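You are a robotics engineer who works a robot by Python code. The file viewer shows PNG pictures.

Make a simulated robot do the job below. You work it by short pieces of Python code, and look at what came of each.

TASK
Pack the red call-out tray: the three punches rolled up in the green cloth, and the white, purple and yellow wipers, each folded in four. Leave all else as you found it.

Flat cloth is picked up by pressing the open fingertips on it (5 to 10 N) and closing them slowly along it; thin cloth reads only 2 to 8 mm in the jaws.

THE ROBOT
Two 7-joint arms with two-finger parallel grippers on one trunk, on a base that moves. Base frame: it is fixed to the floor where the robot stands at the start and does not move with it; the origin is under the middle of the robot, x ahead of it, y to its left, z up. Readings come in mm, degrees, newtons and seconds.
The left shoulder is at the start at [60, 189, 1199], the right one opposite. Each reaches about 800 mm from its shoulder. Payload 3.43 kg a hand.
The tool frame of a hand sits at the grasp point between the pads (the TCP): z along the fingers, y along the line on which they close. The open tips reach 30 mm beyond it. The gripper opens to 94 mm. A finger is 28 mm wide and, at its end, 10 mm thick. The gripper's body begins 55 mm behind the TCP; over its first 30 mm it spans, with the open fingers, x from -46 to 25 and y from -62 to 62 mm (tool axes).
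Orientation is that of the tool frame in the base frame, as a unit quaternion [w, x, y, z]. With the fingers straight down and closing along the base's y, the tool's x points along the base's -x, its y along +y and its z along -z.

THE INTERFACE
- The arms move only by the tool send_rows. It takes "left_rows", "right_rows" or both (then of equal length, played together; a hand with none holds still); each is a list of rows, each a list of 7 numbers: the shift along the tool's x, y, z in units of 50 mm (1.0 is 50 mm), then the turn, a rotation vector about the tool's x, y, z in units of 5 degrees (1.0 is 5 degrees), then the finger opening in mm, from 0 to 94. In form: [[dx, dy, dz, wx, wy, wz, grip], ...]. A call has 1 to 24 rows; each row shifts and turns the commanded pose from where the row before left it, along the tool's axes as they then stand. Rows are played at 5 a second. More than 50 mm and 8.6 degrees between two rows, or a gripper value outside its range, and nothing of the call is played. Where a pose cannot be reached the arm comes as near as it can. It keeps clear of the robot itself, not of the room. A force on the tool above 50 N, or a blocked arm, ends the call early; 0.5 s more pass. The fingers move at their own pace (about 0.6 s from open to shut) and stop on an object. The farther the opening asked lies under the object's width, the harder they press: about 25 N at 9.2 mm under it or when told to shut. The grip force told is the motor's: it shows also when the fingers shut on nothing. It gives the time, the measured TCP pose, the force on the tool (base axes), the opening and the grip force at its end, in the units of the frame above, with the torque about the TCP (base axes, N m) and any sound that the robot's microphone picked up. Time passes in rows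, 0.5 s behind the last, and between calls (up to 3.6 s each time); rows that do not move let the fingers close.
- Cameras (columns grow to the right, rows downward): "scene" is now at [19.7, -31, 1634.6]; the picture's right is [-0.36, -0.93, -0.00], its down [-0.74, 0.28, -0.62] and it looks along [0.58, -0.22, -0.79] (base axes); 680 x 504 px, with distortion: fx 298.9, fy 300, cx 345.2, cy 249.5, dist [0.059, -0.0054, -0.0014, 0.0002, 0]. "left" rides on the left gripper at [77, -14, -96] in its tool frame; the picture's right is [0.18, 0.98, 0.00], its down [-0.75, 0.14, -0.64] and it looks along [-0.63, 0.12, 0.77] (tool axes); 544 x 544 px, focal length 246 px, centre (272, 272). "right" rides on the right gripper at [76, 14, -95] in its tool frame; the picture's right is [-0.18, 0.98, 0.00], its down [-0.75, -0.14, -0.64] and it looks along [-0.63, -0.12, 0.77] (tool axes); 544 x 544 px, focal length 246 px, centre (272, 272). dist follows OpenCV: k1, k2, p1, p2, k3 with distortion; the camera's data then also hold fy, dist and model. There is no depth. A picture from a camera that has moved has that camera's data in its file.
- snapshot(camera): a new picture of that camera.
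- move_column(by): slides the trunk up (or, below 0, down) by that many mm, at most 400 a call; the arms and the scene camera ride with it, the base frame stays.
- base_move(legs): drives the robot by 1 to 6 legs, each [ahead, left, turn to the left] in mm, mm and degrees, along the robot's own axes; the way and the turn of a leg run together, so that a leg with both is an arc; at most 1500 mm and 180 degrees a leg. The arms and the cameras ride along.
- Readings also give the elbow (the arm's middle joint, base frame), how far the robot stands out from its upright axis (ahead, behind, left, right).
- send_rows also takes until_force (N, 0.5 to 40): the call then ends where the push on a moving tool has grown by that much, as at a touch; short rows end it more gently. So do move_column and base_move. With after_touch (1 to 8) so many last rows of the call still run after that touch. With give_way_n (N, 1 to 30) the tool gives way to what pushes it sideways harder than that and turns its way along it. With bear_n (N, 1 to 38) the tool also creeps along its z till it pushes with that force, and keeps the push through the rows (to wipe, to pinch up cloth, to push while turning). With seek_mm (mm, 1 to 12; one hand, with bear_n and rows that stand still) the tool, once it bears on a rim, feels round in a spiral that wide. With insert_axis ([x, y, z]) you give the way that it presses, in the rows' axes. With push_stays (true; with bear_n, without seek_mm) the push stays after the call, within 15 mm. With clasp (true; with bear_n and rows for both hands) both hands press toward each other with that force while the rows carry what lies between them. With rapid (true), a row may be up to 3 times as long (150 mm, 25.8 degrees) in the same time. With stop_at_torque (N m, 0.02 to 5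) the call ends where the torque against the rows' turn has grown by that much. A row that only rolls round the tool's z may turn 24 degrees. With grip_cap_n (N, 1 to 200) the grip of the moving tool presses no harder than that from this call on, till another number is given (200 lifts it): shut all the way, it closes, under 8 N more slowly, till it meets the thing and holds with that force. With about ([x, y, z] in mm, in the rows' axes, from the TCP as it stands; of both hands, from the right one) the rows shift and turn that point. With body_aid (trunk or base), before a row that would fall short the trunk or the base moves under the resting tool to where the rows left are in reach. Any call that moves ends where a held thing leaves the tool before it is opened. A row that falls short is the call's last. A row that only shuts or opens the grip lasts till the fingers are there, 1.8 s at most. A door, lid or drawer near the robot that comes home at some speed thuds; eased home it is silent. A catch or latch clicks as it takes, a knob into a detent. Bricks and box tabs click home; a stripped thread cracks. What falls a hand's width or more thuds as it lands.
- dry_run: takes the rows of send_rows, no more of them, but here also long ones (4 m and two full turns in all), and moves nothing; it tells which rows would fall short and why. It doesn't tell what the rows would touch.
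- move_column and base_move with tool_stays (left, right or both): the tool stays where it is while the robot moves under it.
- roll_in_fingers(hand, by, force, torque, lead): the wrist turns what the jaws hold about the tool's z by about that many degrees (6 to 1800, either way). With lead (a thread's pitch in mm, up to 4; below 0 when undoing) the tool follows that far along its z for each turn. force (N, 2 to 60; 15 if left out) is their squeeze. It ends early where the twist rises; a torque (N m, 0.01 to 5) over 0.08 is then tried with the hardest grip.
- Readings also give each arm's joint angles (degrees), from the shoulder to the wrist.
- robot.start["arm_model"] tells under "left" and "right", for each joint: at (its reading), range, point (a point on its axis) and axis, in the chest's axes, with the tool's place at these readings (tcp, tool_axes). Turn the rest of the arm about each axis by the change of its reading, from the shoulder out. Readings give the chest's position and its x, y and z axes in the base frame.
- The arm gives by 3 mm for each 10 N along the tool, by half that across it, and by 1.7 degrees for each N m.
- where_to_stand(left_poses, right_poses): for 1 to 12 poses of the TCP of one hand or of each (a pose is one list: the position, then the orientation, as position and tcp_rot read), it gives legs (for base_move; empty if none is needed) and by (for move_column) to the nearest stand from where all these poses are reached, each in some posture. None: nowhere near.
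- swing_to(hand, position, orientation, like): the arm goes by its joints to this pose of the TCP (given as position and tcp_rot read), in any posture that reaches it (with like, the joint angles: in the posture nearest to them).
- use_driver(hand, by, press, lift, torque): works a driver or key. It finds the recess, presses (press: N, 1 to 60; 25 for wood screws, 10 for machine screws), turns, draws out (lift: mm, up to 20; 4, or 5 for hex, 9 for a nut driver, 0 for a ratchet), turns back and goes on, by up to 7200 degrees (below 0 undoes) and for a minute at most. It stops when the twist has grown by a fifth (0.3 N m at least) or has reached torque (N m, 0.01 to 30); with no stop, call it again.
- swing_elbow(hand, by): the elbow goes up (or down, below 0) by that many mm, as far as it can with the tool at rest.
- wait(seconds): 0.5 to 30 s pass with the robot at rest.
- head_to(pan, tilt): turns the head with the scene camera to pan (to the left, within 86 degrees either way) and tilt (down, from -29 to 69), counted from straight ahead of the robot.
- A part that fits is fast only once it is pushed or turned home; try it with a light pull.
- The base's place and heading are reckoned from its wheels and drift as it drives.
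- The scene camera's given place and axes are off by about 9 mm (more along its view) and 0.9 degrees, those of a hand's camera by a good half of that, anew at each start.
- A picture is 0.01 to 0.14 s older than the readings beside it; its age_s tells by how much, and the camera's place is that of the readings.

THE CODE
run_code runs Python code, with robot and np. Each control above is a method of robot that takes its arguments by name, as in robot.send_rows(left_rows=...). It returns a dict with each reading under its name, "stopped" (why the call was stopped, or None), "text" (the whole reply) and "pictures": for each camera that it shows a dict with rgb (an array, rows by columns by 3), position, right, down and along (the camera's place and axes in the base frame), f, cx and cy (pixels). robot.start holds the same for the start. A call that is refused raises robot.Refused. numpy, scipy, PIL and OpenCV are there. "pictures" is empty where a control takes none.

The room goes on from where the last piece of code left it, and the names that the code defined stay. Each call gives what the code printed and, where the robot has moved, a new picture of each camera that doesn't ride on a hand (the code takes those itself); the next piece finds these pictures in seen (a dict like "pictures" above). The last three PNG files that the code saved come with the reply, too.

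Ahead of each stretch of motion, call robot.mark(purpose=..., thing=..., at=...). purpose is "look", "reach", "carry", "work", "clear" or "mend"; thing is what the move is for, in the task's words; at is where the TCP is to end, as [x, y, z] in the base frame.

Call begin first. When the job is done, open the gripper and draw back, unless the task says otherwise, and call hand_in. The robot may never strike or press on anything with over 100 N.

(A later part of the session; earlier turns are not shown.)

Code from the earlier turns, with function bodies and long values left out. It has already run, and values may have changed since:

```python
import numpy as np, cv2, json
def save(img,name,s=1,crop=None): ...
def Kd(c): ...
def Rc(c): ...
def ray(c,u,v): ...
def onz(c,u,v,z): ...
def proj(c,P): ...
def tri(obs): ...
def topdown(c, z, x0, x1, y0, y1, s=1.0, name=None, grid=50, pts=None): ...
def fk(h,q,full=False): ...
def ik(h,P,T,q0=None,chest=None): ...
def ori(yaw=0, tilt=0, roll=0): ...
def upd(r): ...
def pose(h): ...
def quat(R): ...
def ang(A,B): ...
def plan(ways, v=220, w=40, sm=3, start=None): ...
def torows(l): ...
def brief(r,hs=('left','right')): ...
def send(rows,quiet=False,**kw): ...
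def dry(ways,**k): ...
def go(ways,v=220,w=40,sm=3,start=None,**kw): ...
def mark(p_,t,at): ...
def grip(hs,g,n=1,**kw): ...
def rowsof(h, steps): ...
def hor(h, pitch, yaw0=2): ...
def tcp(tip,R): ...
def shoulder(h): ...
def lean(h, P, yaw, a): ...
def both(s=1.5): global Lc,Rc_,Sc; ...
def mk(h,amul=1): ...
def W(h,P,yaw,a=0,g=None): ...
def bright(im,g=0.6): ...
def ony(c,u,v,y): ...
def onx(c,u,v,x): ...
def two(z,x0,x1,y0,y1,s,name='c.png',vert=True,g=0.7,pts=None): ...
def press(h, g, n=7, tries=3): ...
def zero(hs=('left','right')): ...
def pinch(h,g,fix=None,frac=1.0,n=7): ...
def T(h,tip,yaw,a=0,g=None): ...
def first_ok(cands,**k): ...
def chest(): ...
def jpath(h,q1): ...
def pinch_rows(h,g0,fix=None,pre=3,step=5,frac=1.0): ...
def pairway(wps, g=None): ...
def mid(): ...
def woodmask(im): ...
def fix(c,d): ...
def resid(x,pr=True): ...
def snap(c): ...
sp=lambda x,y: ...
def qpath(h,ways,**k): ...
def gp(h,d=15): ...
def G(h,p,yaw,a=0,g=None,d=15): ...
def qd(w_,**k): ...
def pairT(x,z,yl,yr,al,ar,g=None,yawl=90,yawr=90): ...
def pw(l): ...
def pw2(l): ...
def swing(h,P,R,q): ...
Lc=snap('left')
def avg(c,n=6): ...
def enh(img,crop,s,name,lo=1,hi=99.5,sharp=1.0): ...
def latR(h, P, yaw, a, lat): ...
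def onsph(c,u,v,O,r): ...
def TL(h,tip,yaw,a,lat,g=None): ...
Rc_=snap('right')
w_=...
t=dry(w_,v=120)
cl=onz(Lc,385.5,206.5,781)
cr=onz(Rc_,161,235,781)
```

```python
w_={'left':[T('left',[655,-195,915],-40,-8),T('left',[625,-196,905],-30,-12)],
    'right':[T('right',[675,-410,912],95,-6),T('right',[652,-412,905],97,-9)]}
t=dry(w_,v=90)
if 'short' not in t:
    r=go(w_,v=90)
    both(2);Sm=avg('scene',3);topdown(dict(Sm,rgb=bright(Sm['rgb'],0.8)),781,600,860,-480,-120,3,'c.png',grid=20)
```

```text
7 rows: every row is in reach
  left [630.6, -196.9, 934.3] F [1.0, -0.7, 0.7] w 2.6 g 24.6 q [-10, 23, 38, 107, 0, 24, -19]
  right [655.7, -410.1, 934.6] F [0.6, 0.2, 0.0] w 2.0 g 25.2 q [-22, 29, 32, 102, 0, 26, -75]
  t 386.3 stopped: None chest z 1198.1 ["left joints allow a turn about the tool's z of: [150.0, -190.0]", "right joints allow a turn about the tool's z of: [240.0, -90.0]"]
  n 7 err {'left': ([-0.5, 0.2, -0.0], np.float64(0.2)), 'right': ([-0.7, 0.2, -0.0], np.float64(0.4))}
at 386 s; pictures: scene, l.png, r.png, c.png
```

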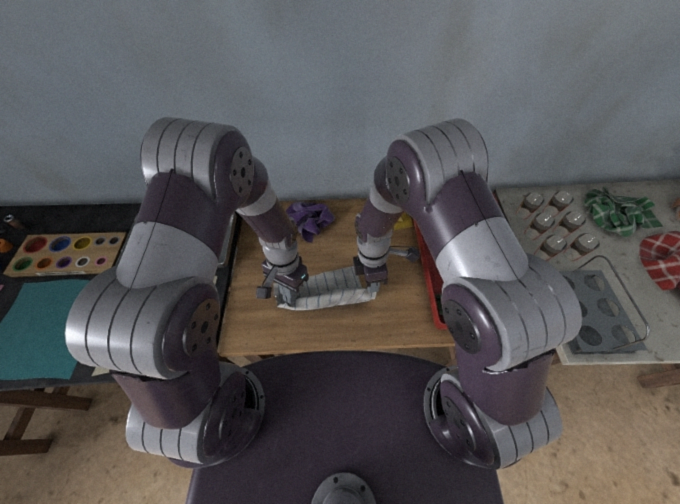

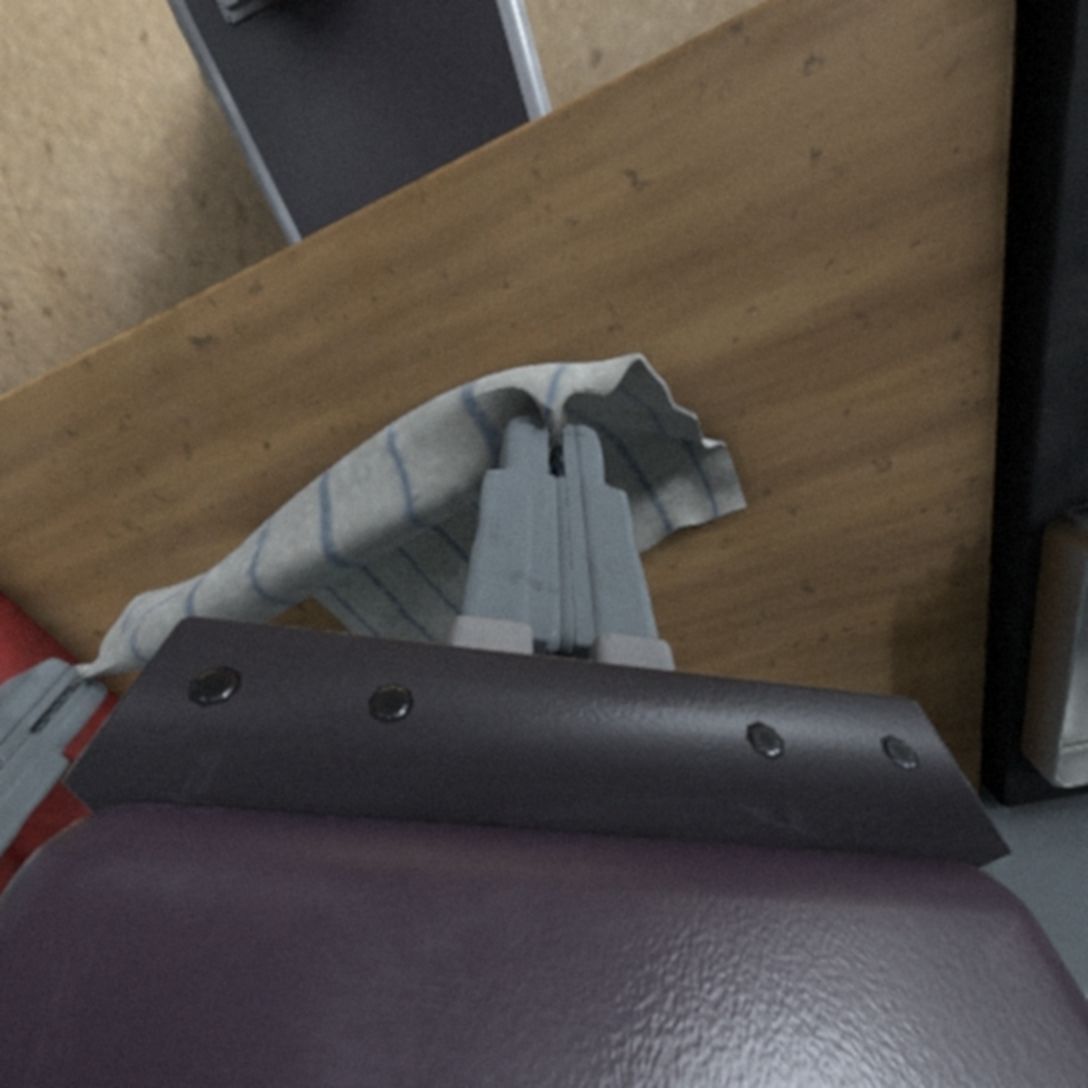

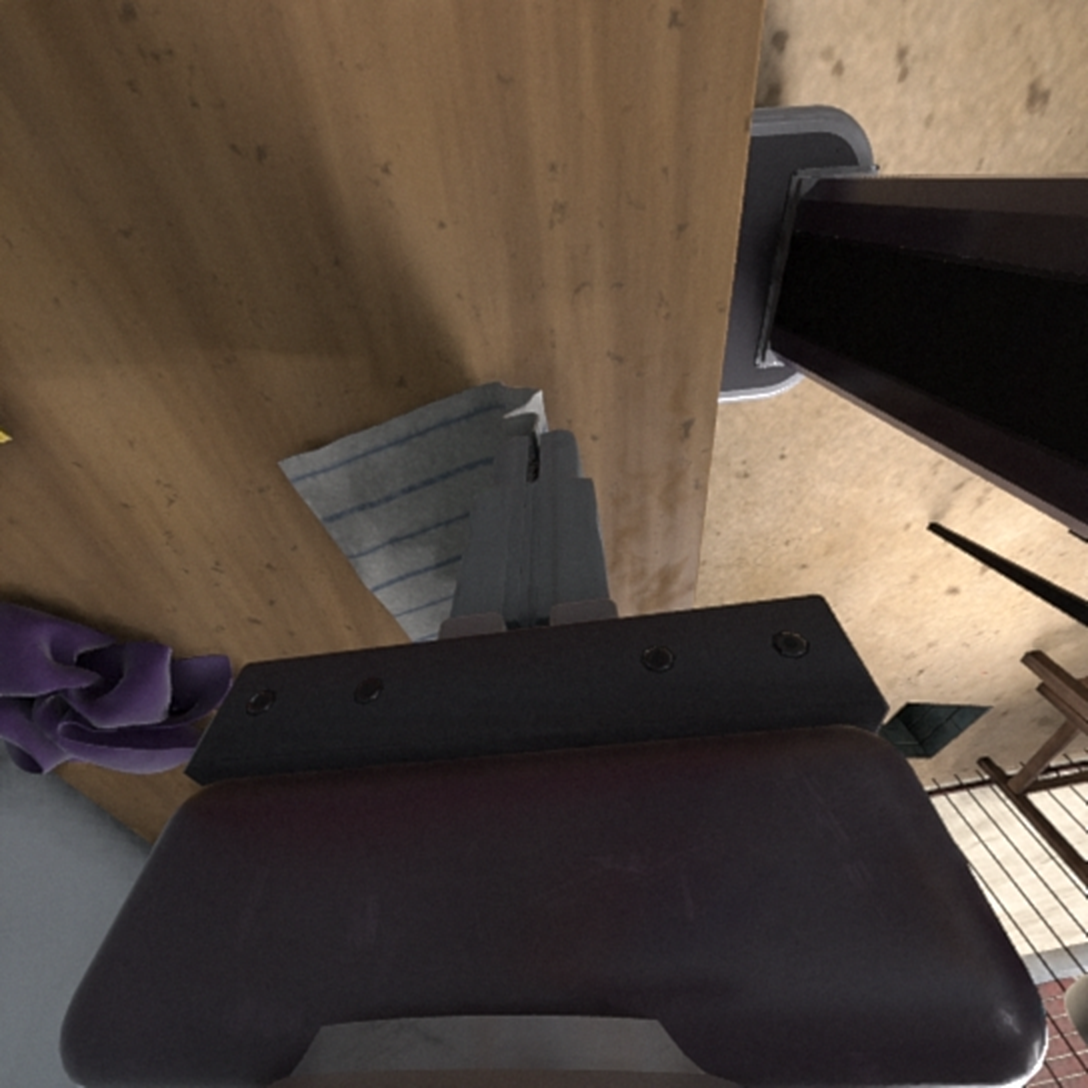

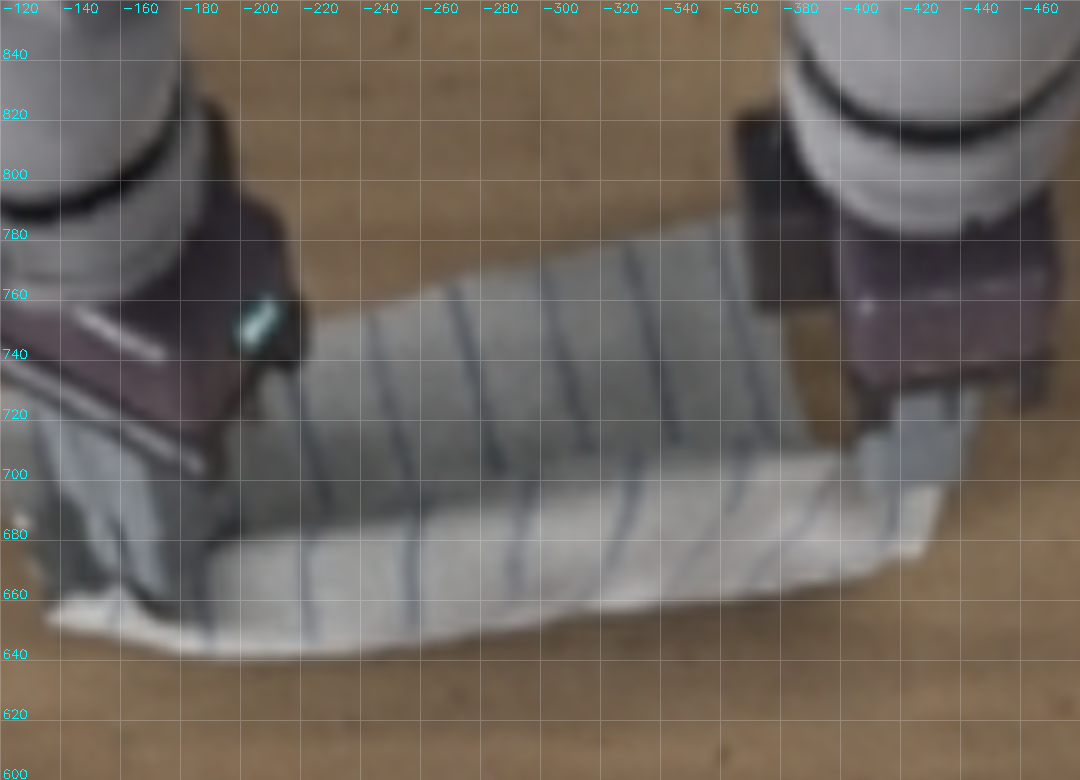

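```python
cl=onz(Lc,373,254,781);cr=onz(Rc_,139,231.5,781);print(cl,cr,np.linalg.norm(cl-cr))
print('left side',onz(Lc,362,221,781),'right side',onz(Rc_,210,204,781),onz(Rc_,247,191,784))
enh(Lc['rgb'],(200,160,400,330),5,'l.png',sharp=0.3)
```

```text
[ 722.43490172 -112.02468236  781.        ] [ 777.49348956 -370.46926776  781.        ] 264.2443032824549
left side [ 679.96848476 -117.3772237   781.        ] right side [ 698.8551225  -391.23525983  781.        ] [ 659.56392023 -401.29531862  784.        ]
at 386 s; pictures: l.png
```

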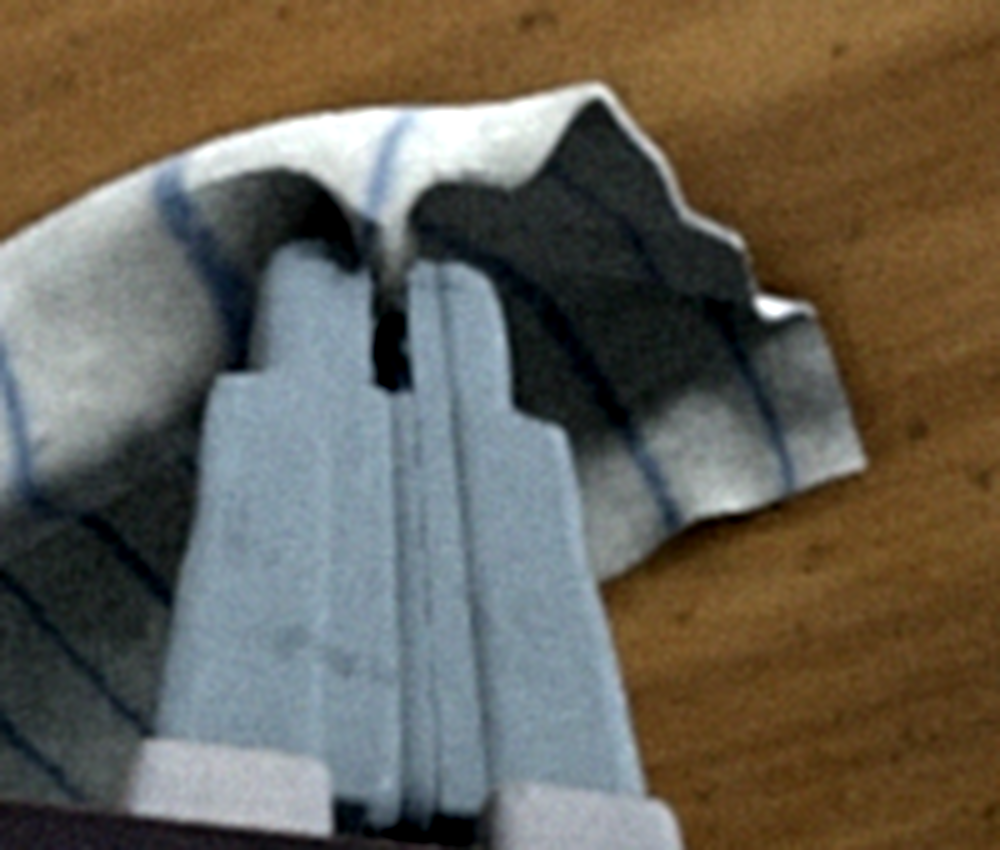

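```python
w_={'left':[T('left',[652,-170,882],-15,-12),T('left',[690,-143,838],5,-10),T('left',[711,-135,794],12,-6)],
    'right':[T('right',[693,-384,882],100,-9),T('right',[742,-357,838],102,-8),T('right',[765,-349,797],102,-6)]}
t=dry(w_,v=100)
if 'short' not in t:
    mark('work','white wiper',w_['right'][-1][0]);r=go(w_,v=100)
    both(2);Sm=avg('scene',3);topdown(dict(Sm,rgb=bright(Sm['rgb'],0.8)),783,560,820,-440,-80,3,'c.png',grid=20)
```

```text
11 rows: every row is in reach
  left [714.1, -134.4, 823.7] F [1.8, -1.4, 1.7] w 2.6 g 25.0 q [2, 48, 37, 84, 0, 18, 10]
  right [768.1, -347.5, 827.4] F [0.3, 0.3, 0.2] w 2.0 g 25.1 q [-24, 62, 22, 67, 0, 35, -78]
  t 388.9 stopped: None chest z 1198.1 ["left joints allow a turn about the tool's z of: [180.0, -160.0]", "right joints allow a turn about the tool's z of: [250.0, -90.0]"]
  n 11 err {'left': ([-0.0, 0.5, -0.1], np.float64(0.2)), 'right': ([0.2, 0.2, 0.6], np.float64(0.3))}
at 389 s; pictures: scene, l.png, r.png, c.png
```

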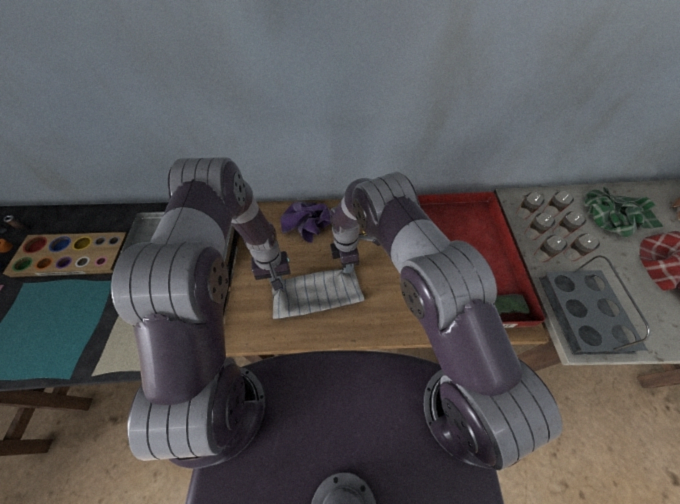

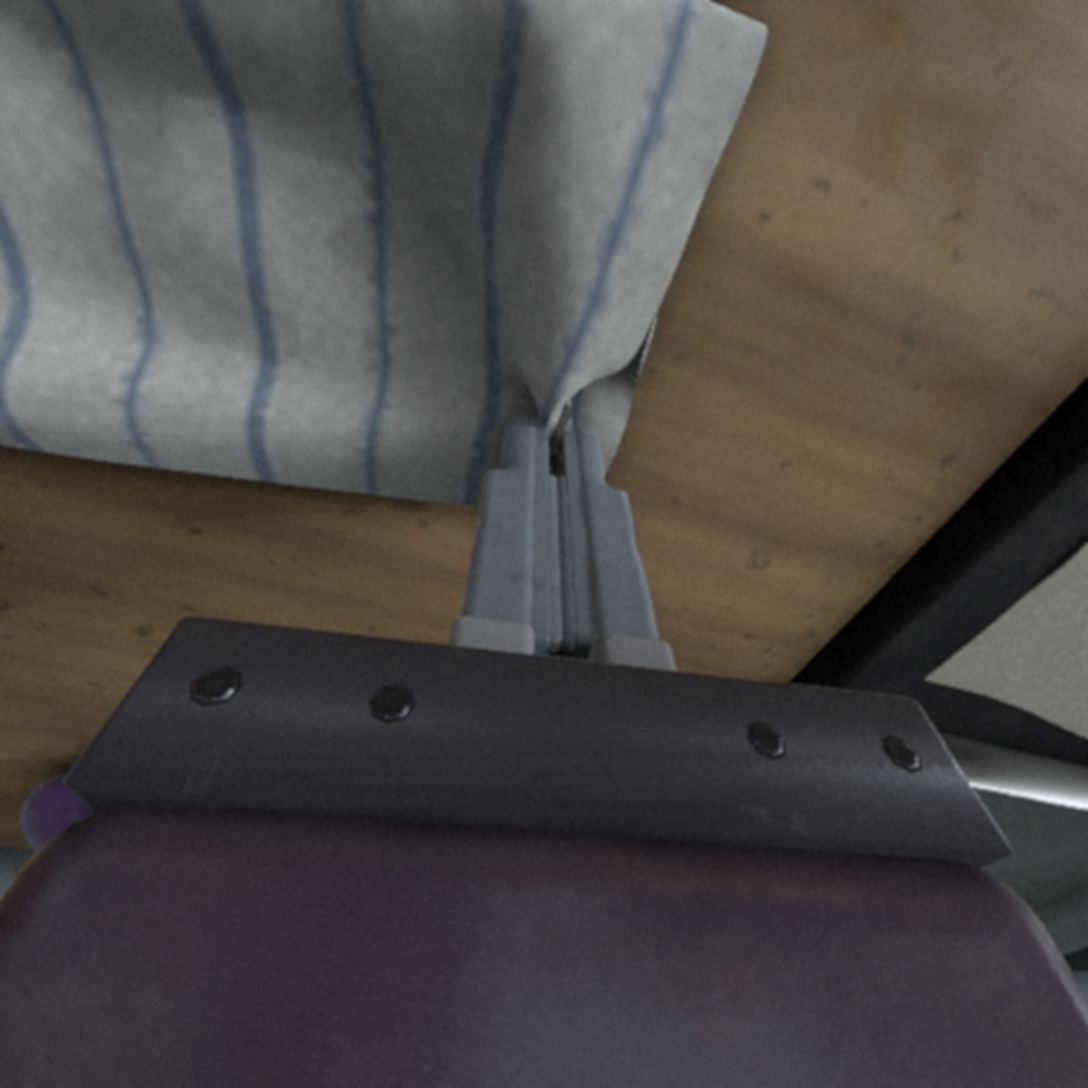

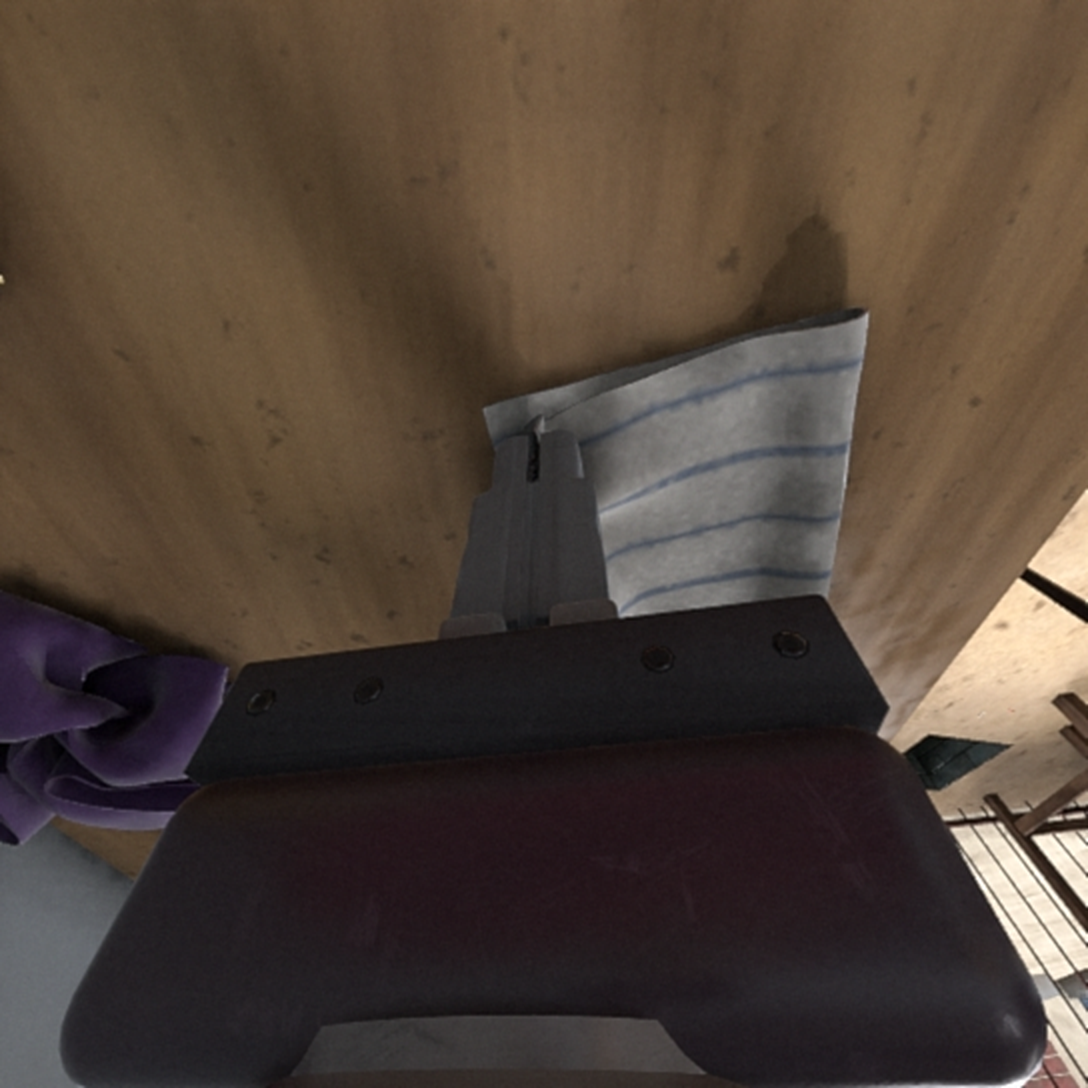

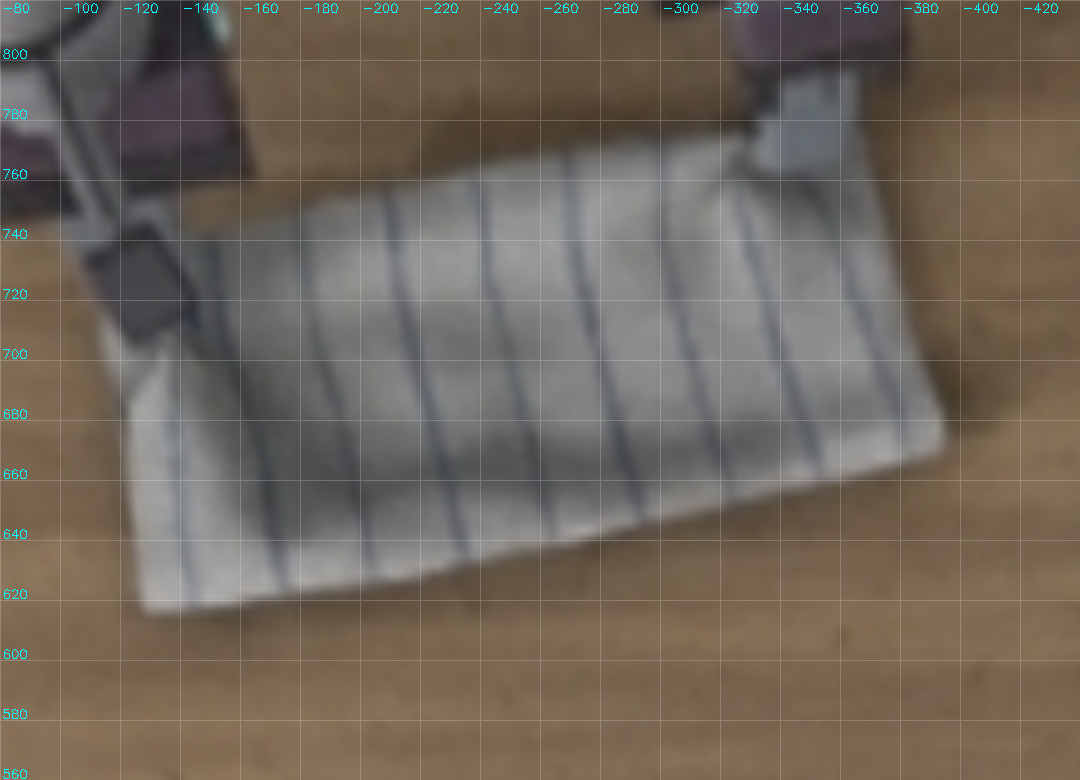

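```python
print('R: corner',onz(Rc_,242,204.5,781),'fold',onz(Rc_,434,156,785),onz(Rc_,415,290,785),'held',onz(Rc_,271,208,793))
print('L: fold',onz(Lc,384,12,785),'top edge',onz(Lc,238,252,795),onz(Lc,80,233,795),'side',onz(Lc,304,240,783))
two(784,580,820,-420,-80,2.4)
```

```text
R: corner [ 781.24635455 -362.18124315  781.        ] fold [ 672.00810041 -389.71828968  785.        ] [ 642.78624436 -286.6105547   785.        ] held [ 764.82840949 -364.61575551  793.        ]
L: fold [ 605.16077274 -129.10617706  785.        ] top edge [ 727.4524567  -150.75380595  795.        ] [ 747.66888534 -236.97277791  795.        ] side [ 710.45287107 -112.57287985  783.        ]
at 389 s; pictures: c.png
```

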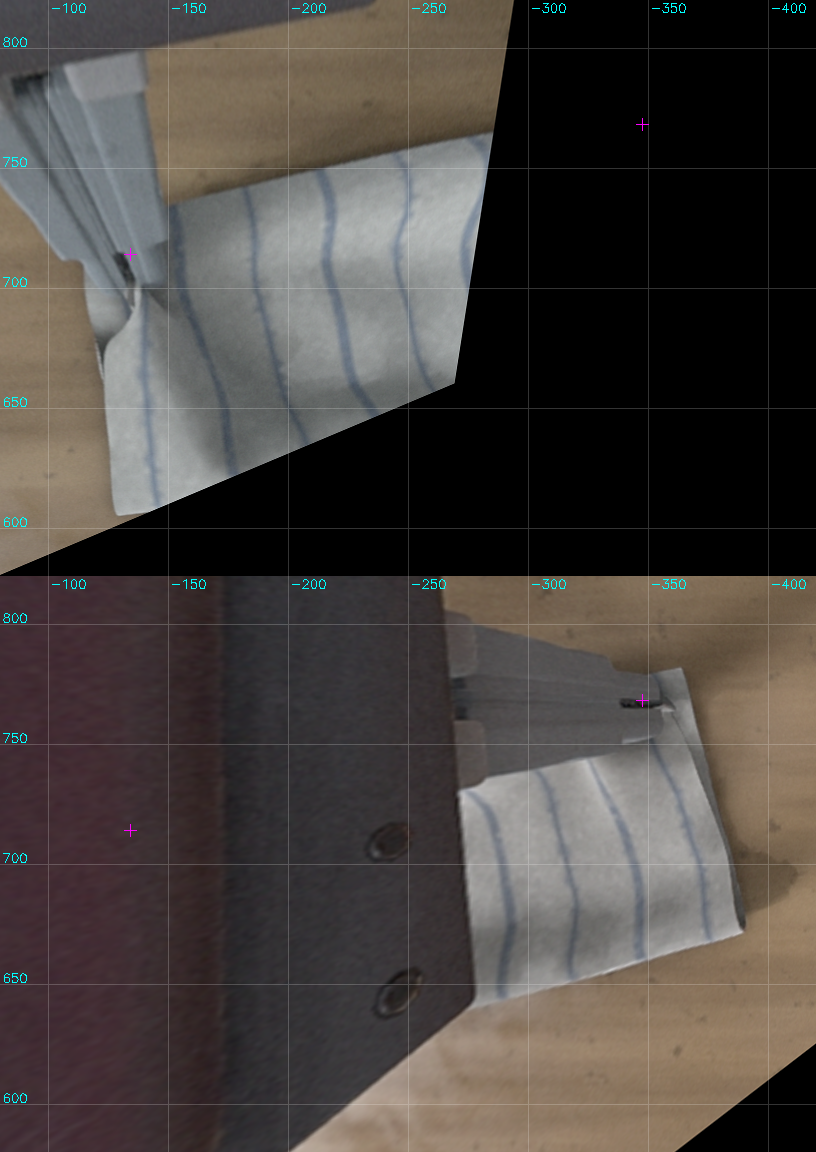

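```python
PL,RL=pose('left');PR,RR=pose('right')
w_={'left':[(PL+[0,2,-3],RL,18),(PL+[0,8,8],RL,26),W('left',[725,-110,900],5,-3,30)],
    'right':[(PR+[4,1,-3],RR,14),(PR+[12,0,8],RR,26),W('right',[745,-385,880],70,0,33)]}
t=dry(w_,v=[20,70,150],sm=2)
if 'short' not in t:
    mark('clear','white wiper',w_['right'][-1][0]);r=go(w_,v=[20,70,150],sm=2)
    both(2);two(784,580,820,-420,-80,2.4)
```

```text
8 rows: every row is in reach
  left [725.6, -109.7, 899.6] F [1.6, -0.8, 1.3] w 30.6 g 0.1 q [6, 35, 35, 92, 0, 22, 0]
  right [744.9, -385.2, 879.3] F [-0.4, -0.1, -0.5] w 34.1 g 0.1 q [-21, 44, 30, 85, 0, 21, -50]
  t 391.0 stopped: None chest z 1198.0 ["left joints allow a turn about the tool's z of: [170.0, -170.0]", "right joints allow a turn about the tool's z of: [220.0, -120.0]"]
  n 8 err {'left': ([0.6, 0.3, -0.4], np.float64(0.3)), 'right': ([-0.1, -0.2, -0.7], np.float64(0.3))}
at 391 s; pictures: scene, l.png, r.png, c.png
```

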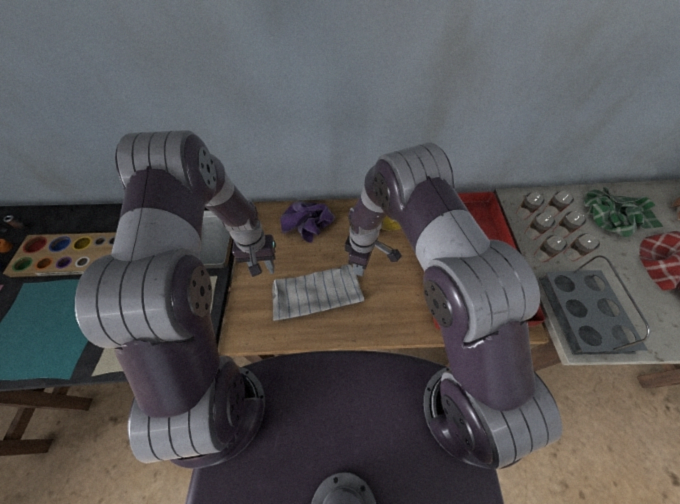

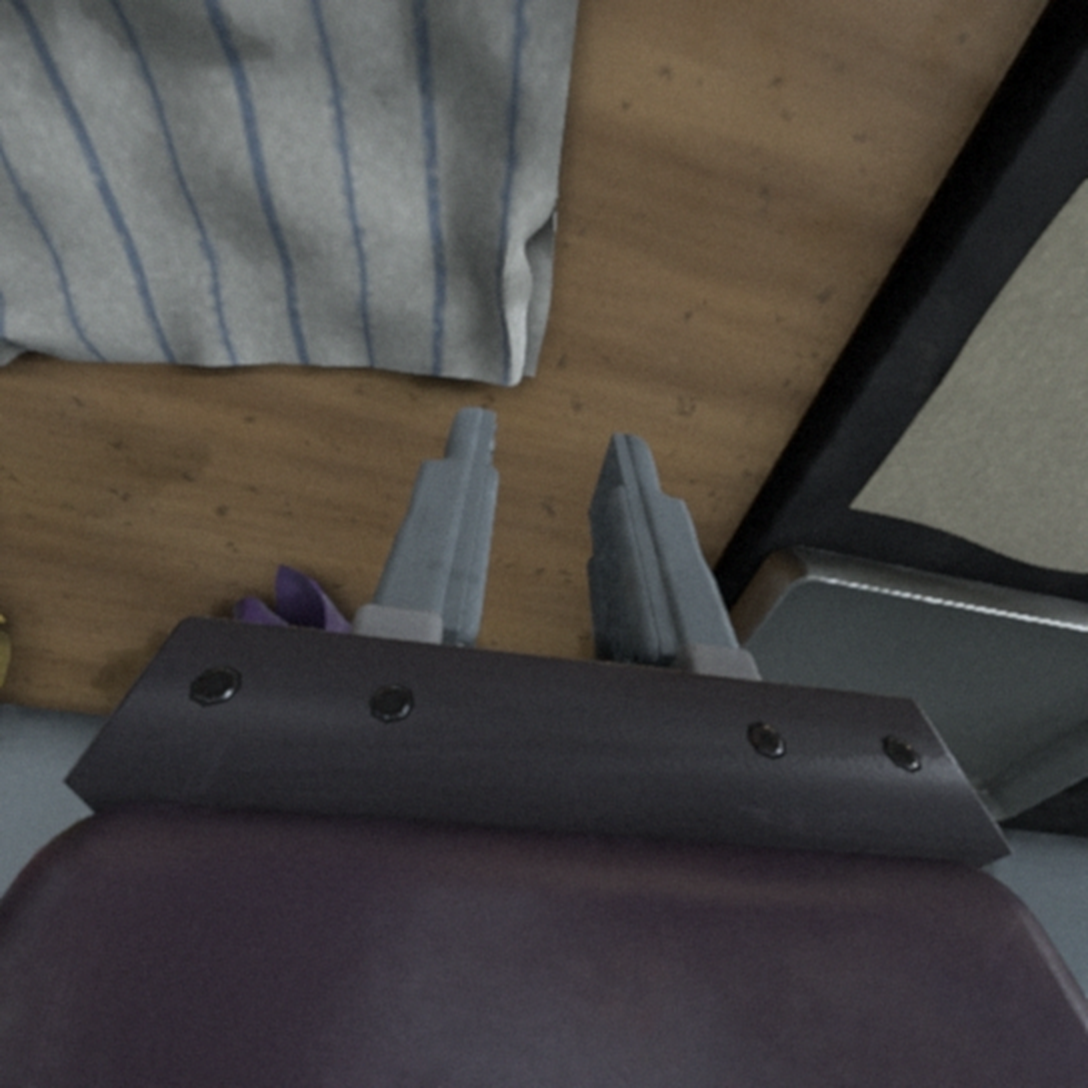

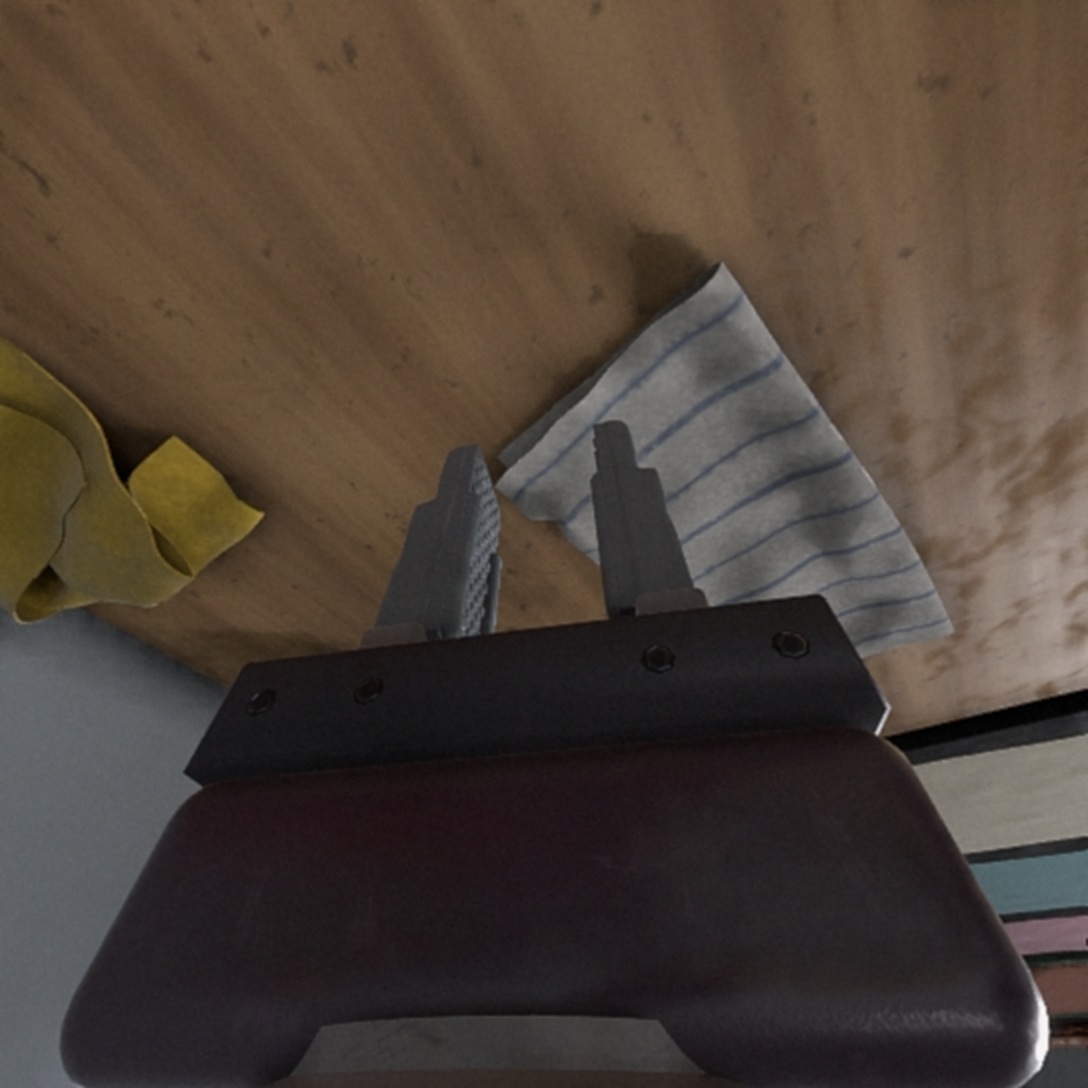

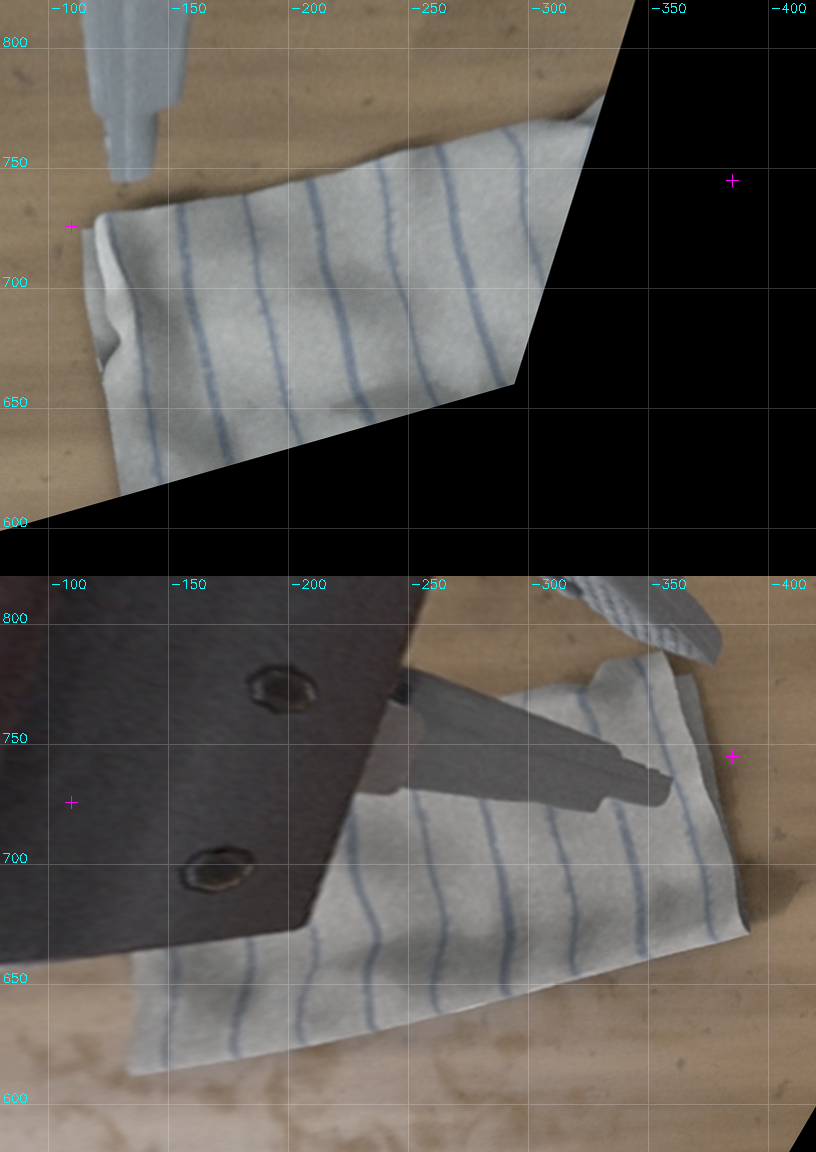

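```python
Rp=ori(13,0,4)
w_={'right':[(tcp([725,-369,818],Rp),Rp,33)]}
t=dry(w_,v=130)
if 'short' not in t:
    mark('reach','white wiper',[724,-368,812]);r=go(w_,v=130)
    Rc_=snap('right')
    topdown(dict(Rc_,rgb=bright(Rc_['rgb'],0.7)),782,650,810,-440,-280,5,'c.png',grid=20,pts=[gp('right',30)])
```

```text
10 rows: every row is in reach
  right [725.4, -370.7, 848.4] F [-1.0, 0.6, -1.8] w 34.1 g 0.0 q [-22, 48, 31, 85, 14, 16, -6]
  t 393.3 stopped: None chest z 1198.1 ["right joints allow a turn about the tool's z of: [180.0, -170.0]"]
  n 10 err {'right': ([-0.1, 0.3, 0.5], np.float64(0.2))}
at 393 s; pictures: scene, c.png
```

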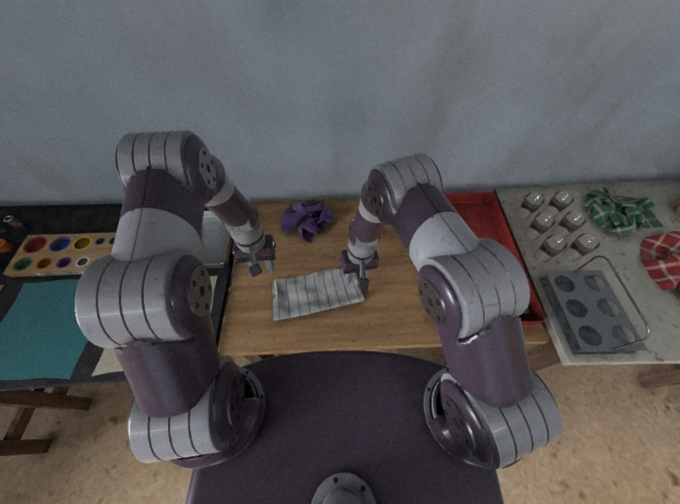

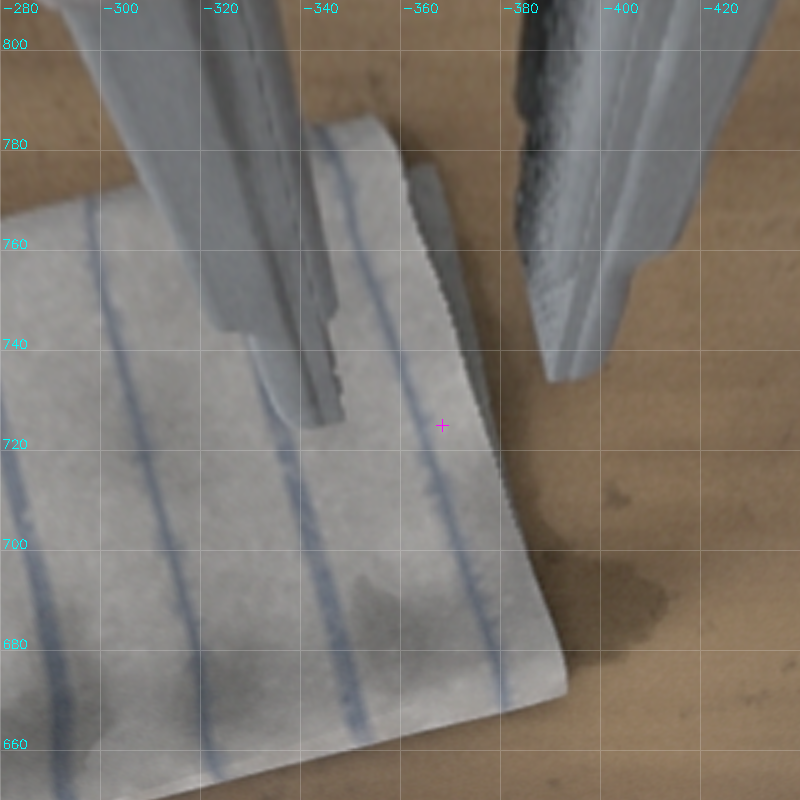

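```python
r=go({'right':[(tcp([724,-366.5,786],Rp),Rp,33)]},v=70,sm=2)
zero(['right'])
w=pinch('right',33,fix=Rp[:,1]*[1,1,0],frac=1.0,n=6);print(w)
Rc_=snap('right');save(bright(Rc_['rgb'],0.7),'r.png',4,crop=(150,80,400,330))
```

```text
right [724.2, -368.7, 815.5] F [-0.7, 0.2, -1.8] w 34.1 g 0.1 q [-22, 53, 32, 80, 17, 15, -8]
  t 394.4 stopped: None chest z 1198.1 ["right joints allow a turn about the tool's z of: [180.0, -170.0]"]
  n 4 err {'right': ([-0.3, -0.2, -0.4], np.float64(0.2))}
  right [724.1, -368.8, 811.7] F [-3.1, -0.9, 9.7] w 33.9 g 0.1 q [-22, 54, 31, 80, 16, 15, -7]
  t 395.3 stopped: None chest z 1198.5 ["right joints allow a turn about the tool's z of: [180.0, -170.0]"]
  right [721.7, -354.0, 811.4] F [0.0, -1.7, 6.1] w 5.3 g 5.8 q [-24, 54, 31, 80, 15, 15, -4]
  t 396.9 stopped: None chest z 1198.2 ["right joints allow a turn about the tool's z of: [180.0, -170.0]"]
5.3
at 397 s; pictures: scene, r.png
```

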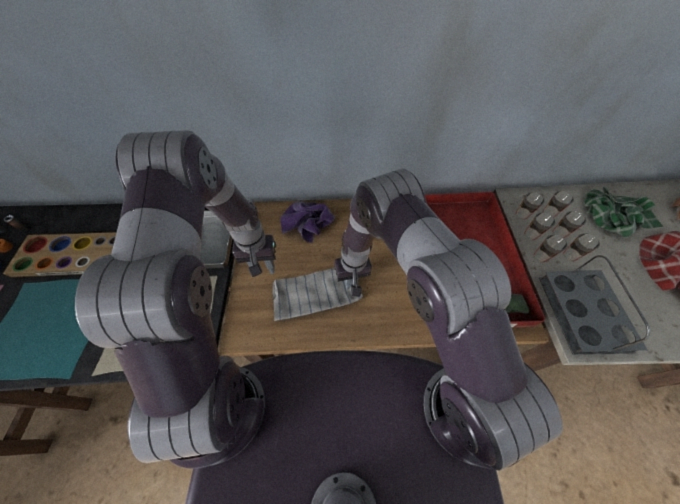

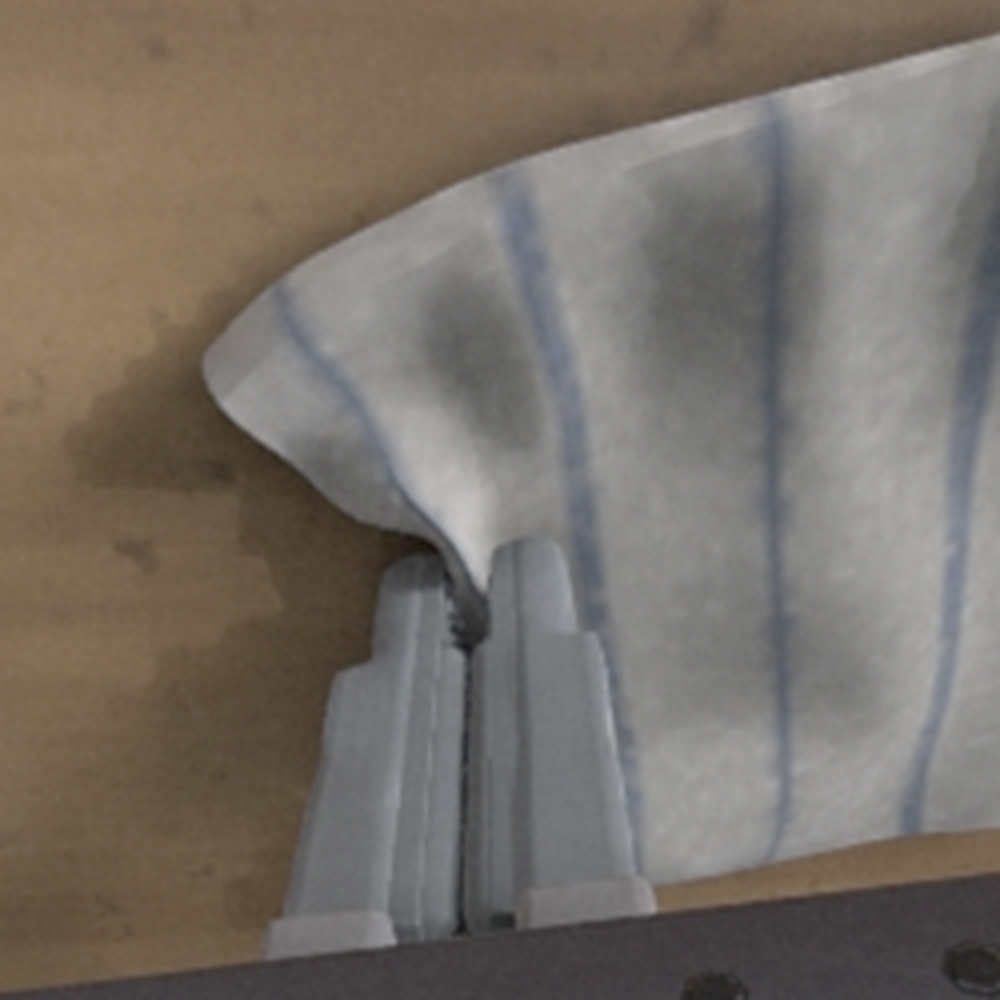

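```python
P,R=pose('right')
w_={'right':[(P+[0,2,25],R,0),T('right',[715,-300,930],16,0),T('right',[735,-320,1055],30,8),T('right',[800,-500,1090],65,15),T('right',[875,-660,1075],92,20)]}
v=[70,170,170,200,200];t=dry(w_,v=v)
if 'short' not in t:
    mark('carry','white wiper',w_['right'][-1][0]);r=go(w_,v=v)
    Rc_=snap('right');save(bright(Rc_['rgb'],0.8),'r.png',2);Sm=avg('scene',3);enh(Sm['rgb'],(390,150,530,290),7,'s.png',sharp=0.5)
```

```text
21 rows: every row is in reach
  right [863.4, -659.6, 1099.1] F [-0.4, 0.7, -0.1] w 4.6 g 4.9 q [15, 28, 16, 83, 0, 33, -107]
  t 401.6 stopped: None chest z 1198.1 ["right joints allow a turn about the tool's z of: [280.0, -60.0]"]
  n 21 err {'right': ([-1.7, -2.2, -4.1], np.float64(0.4))}
at 404 s; pictures: scene, r.png, s.png
```

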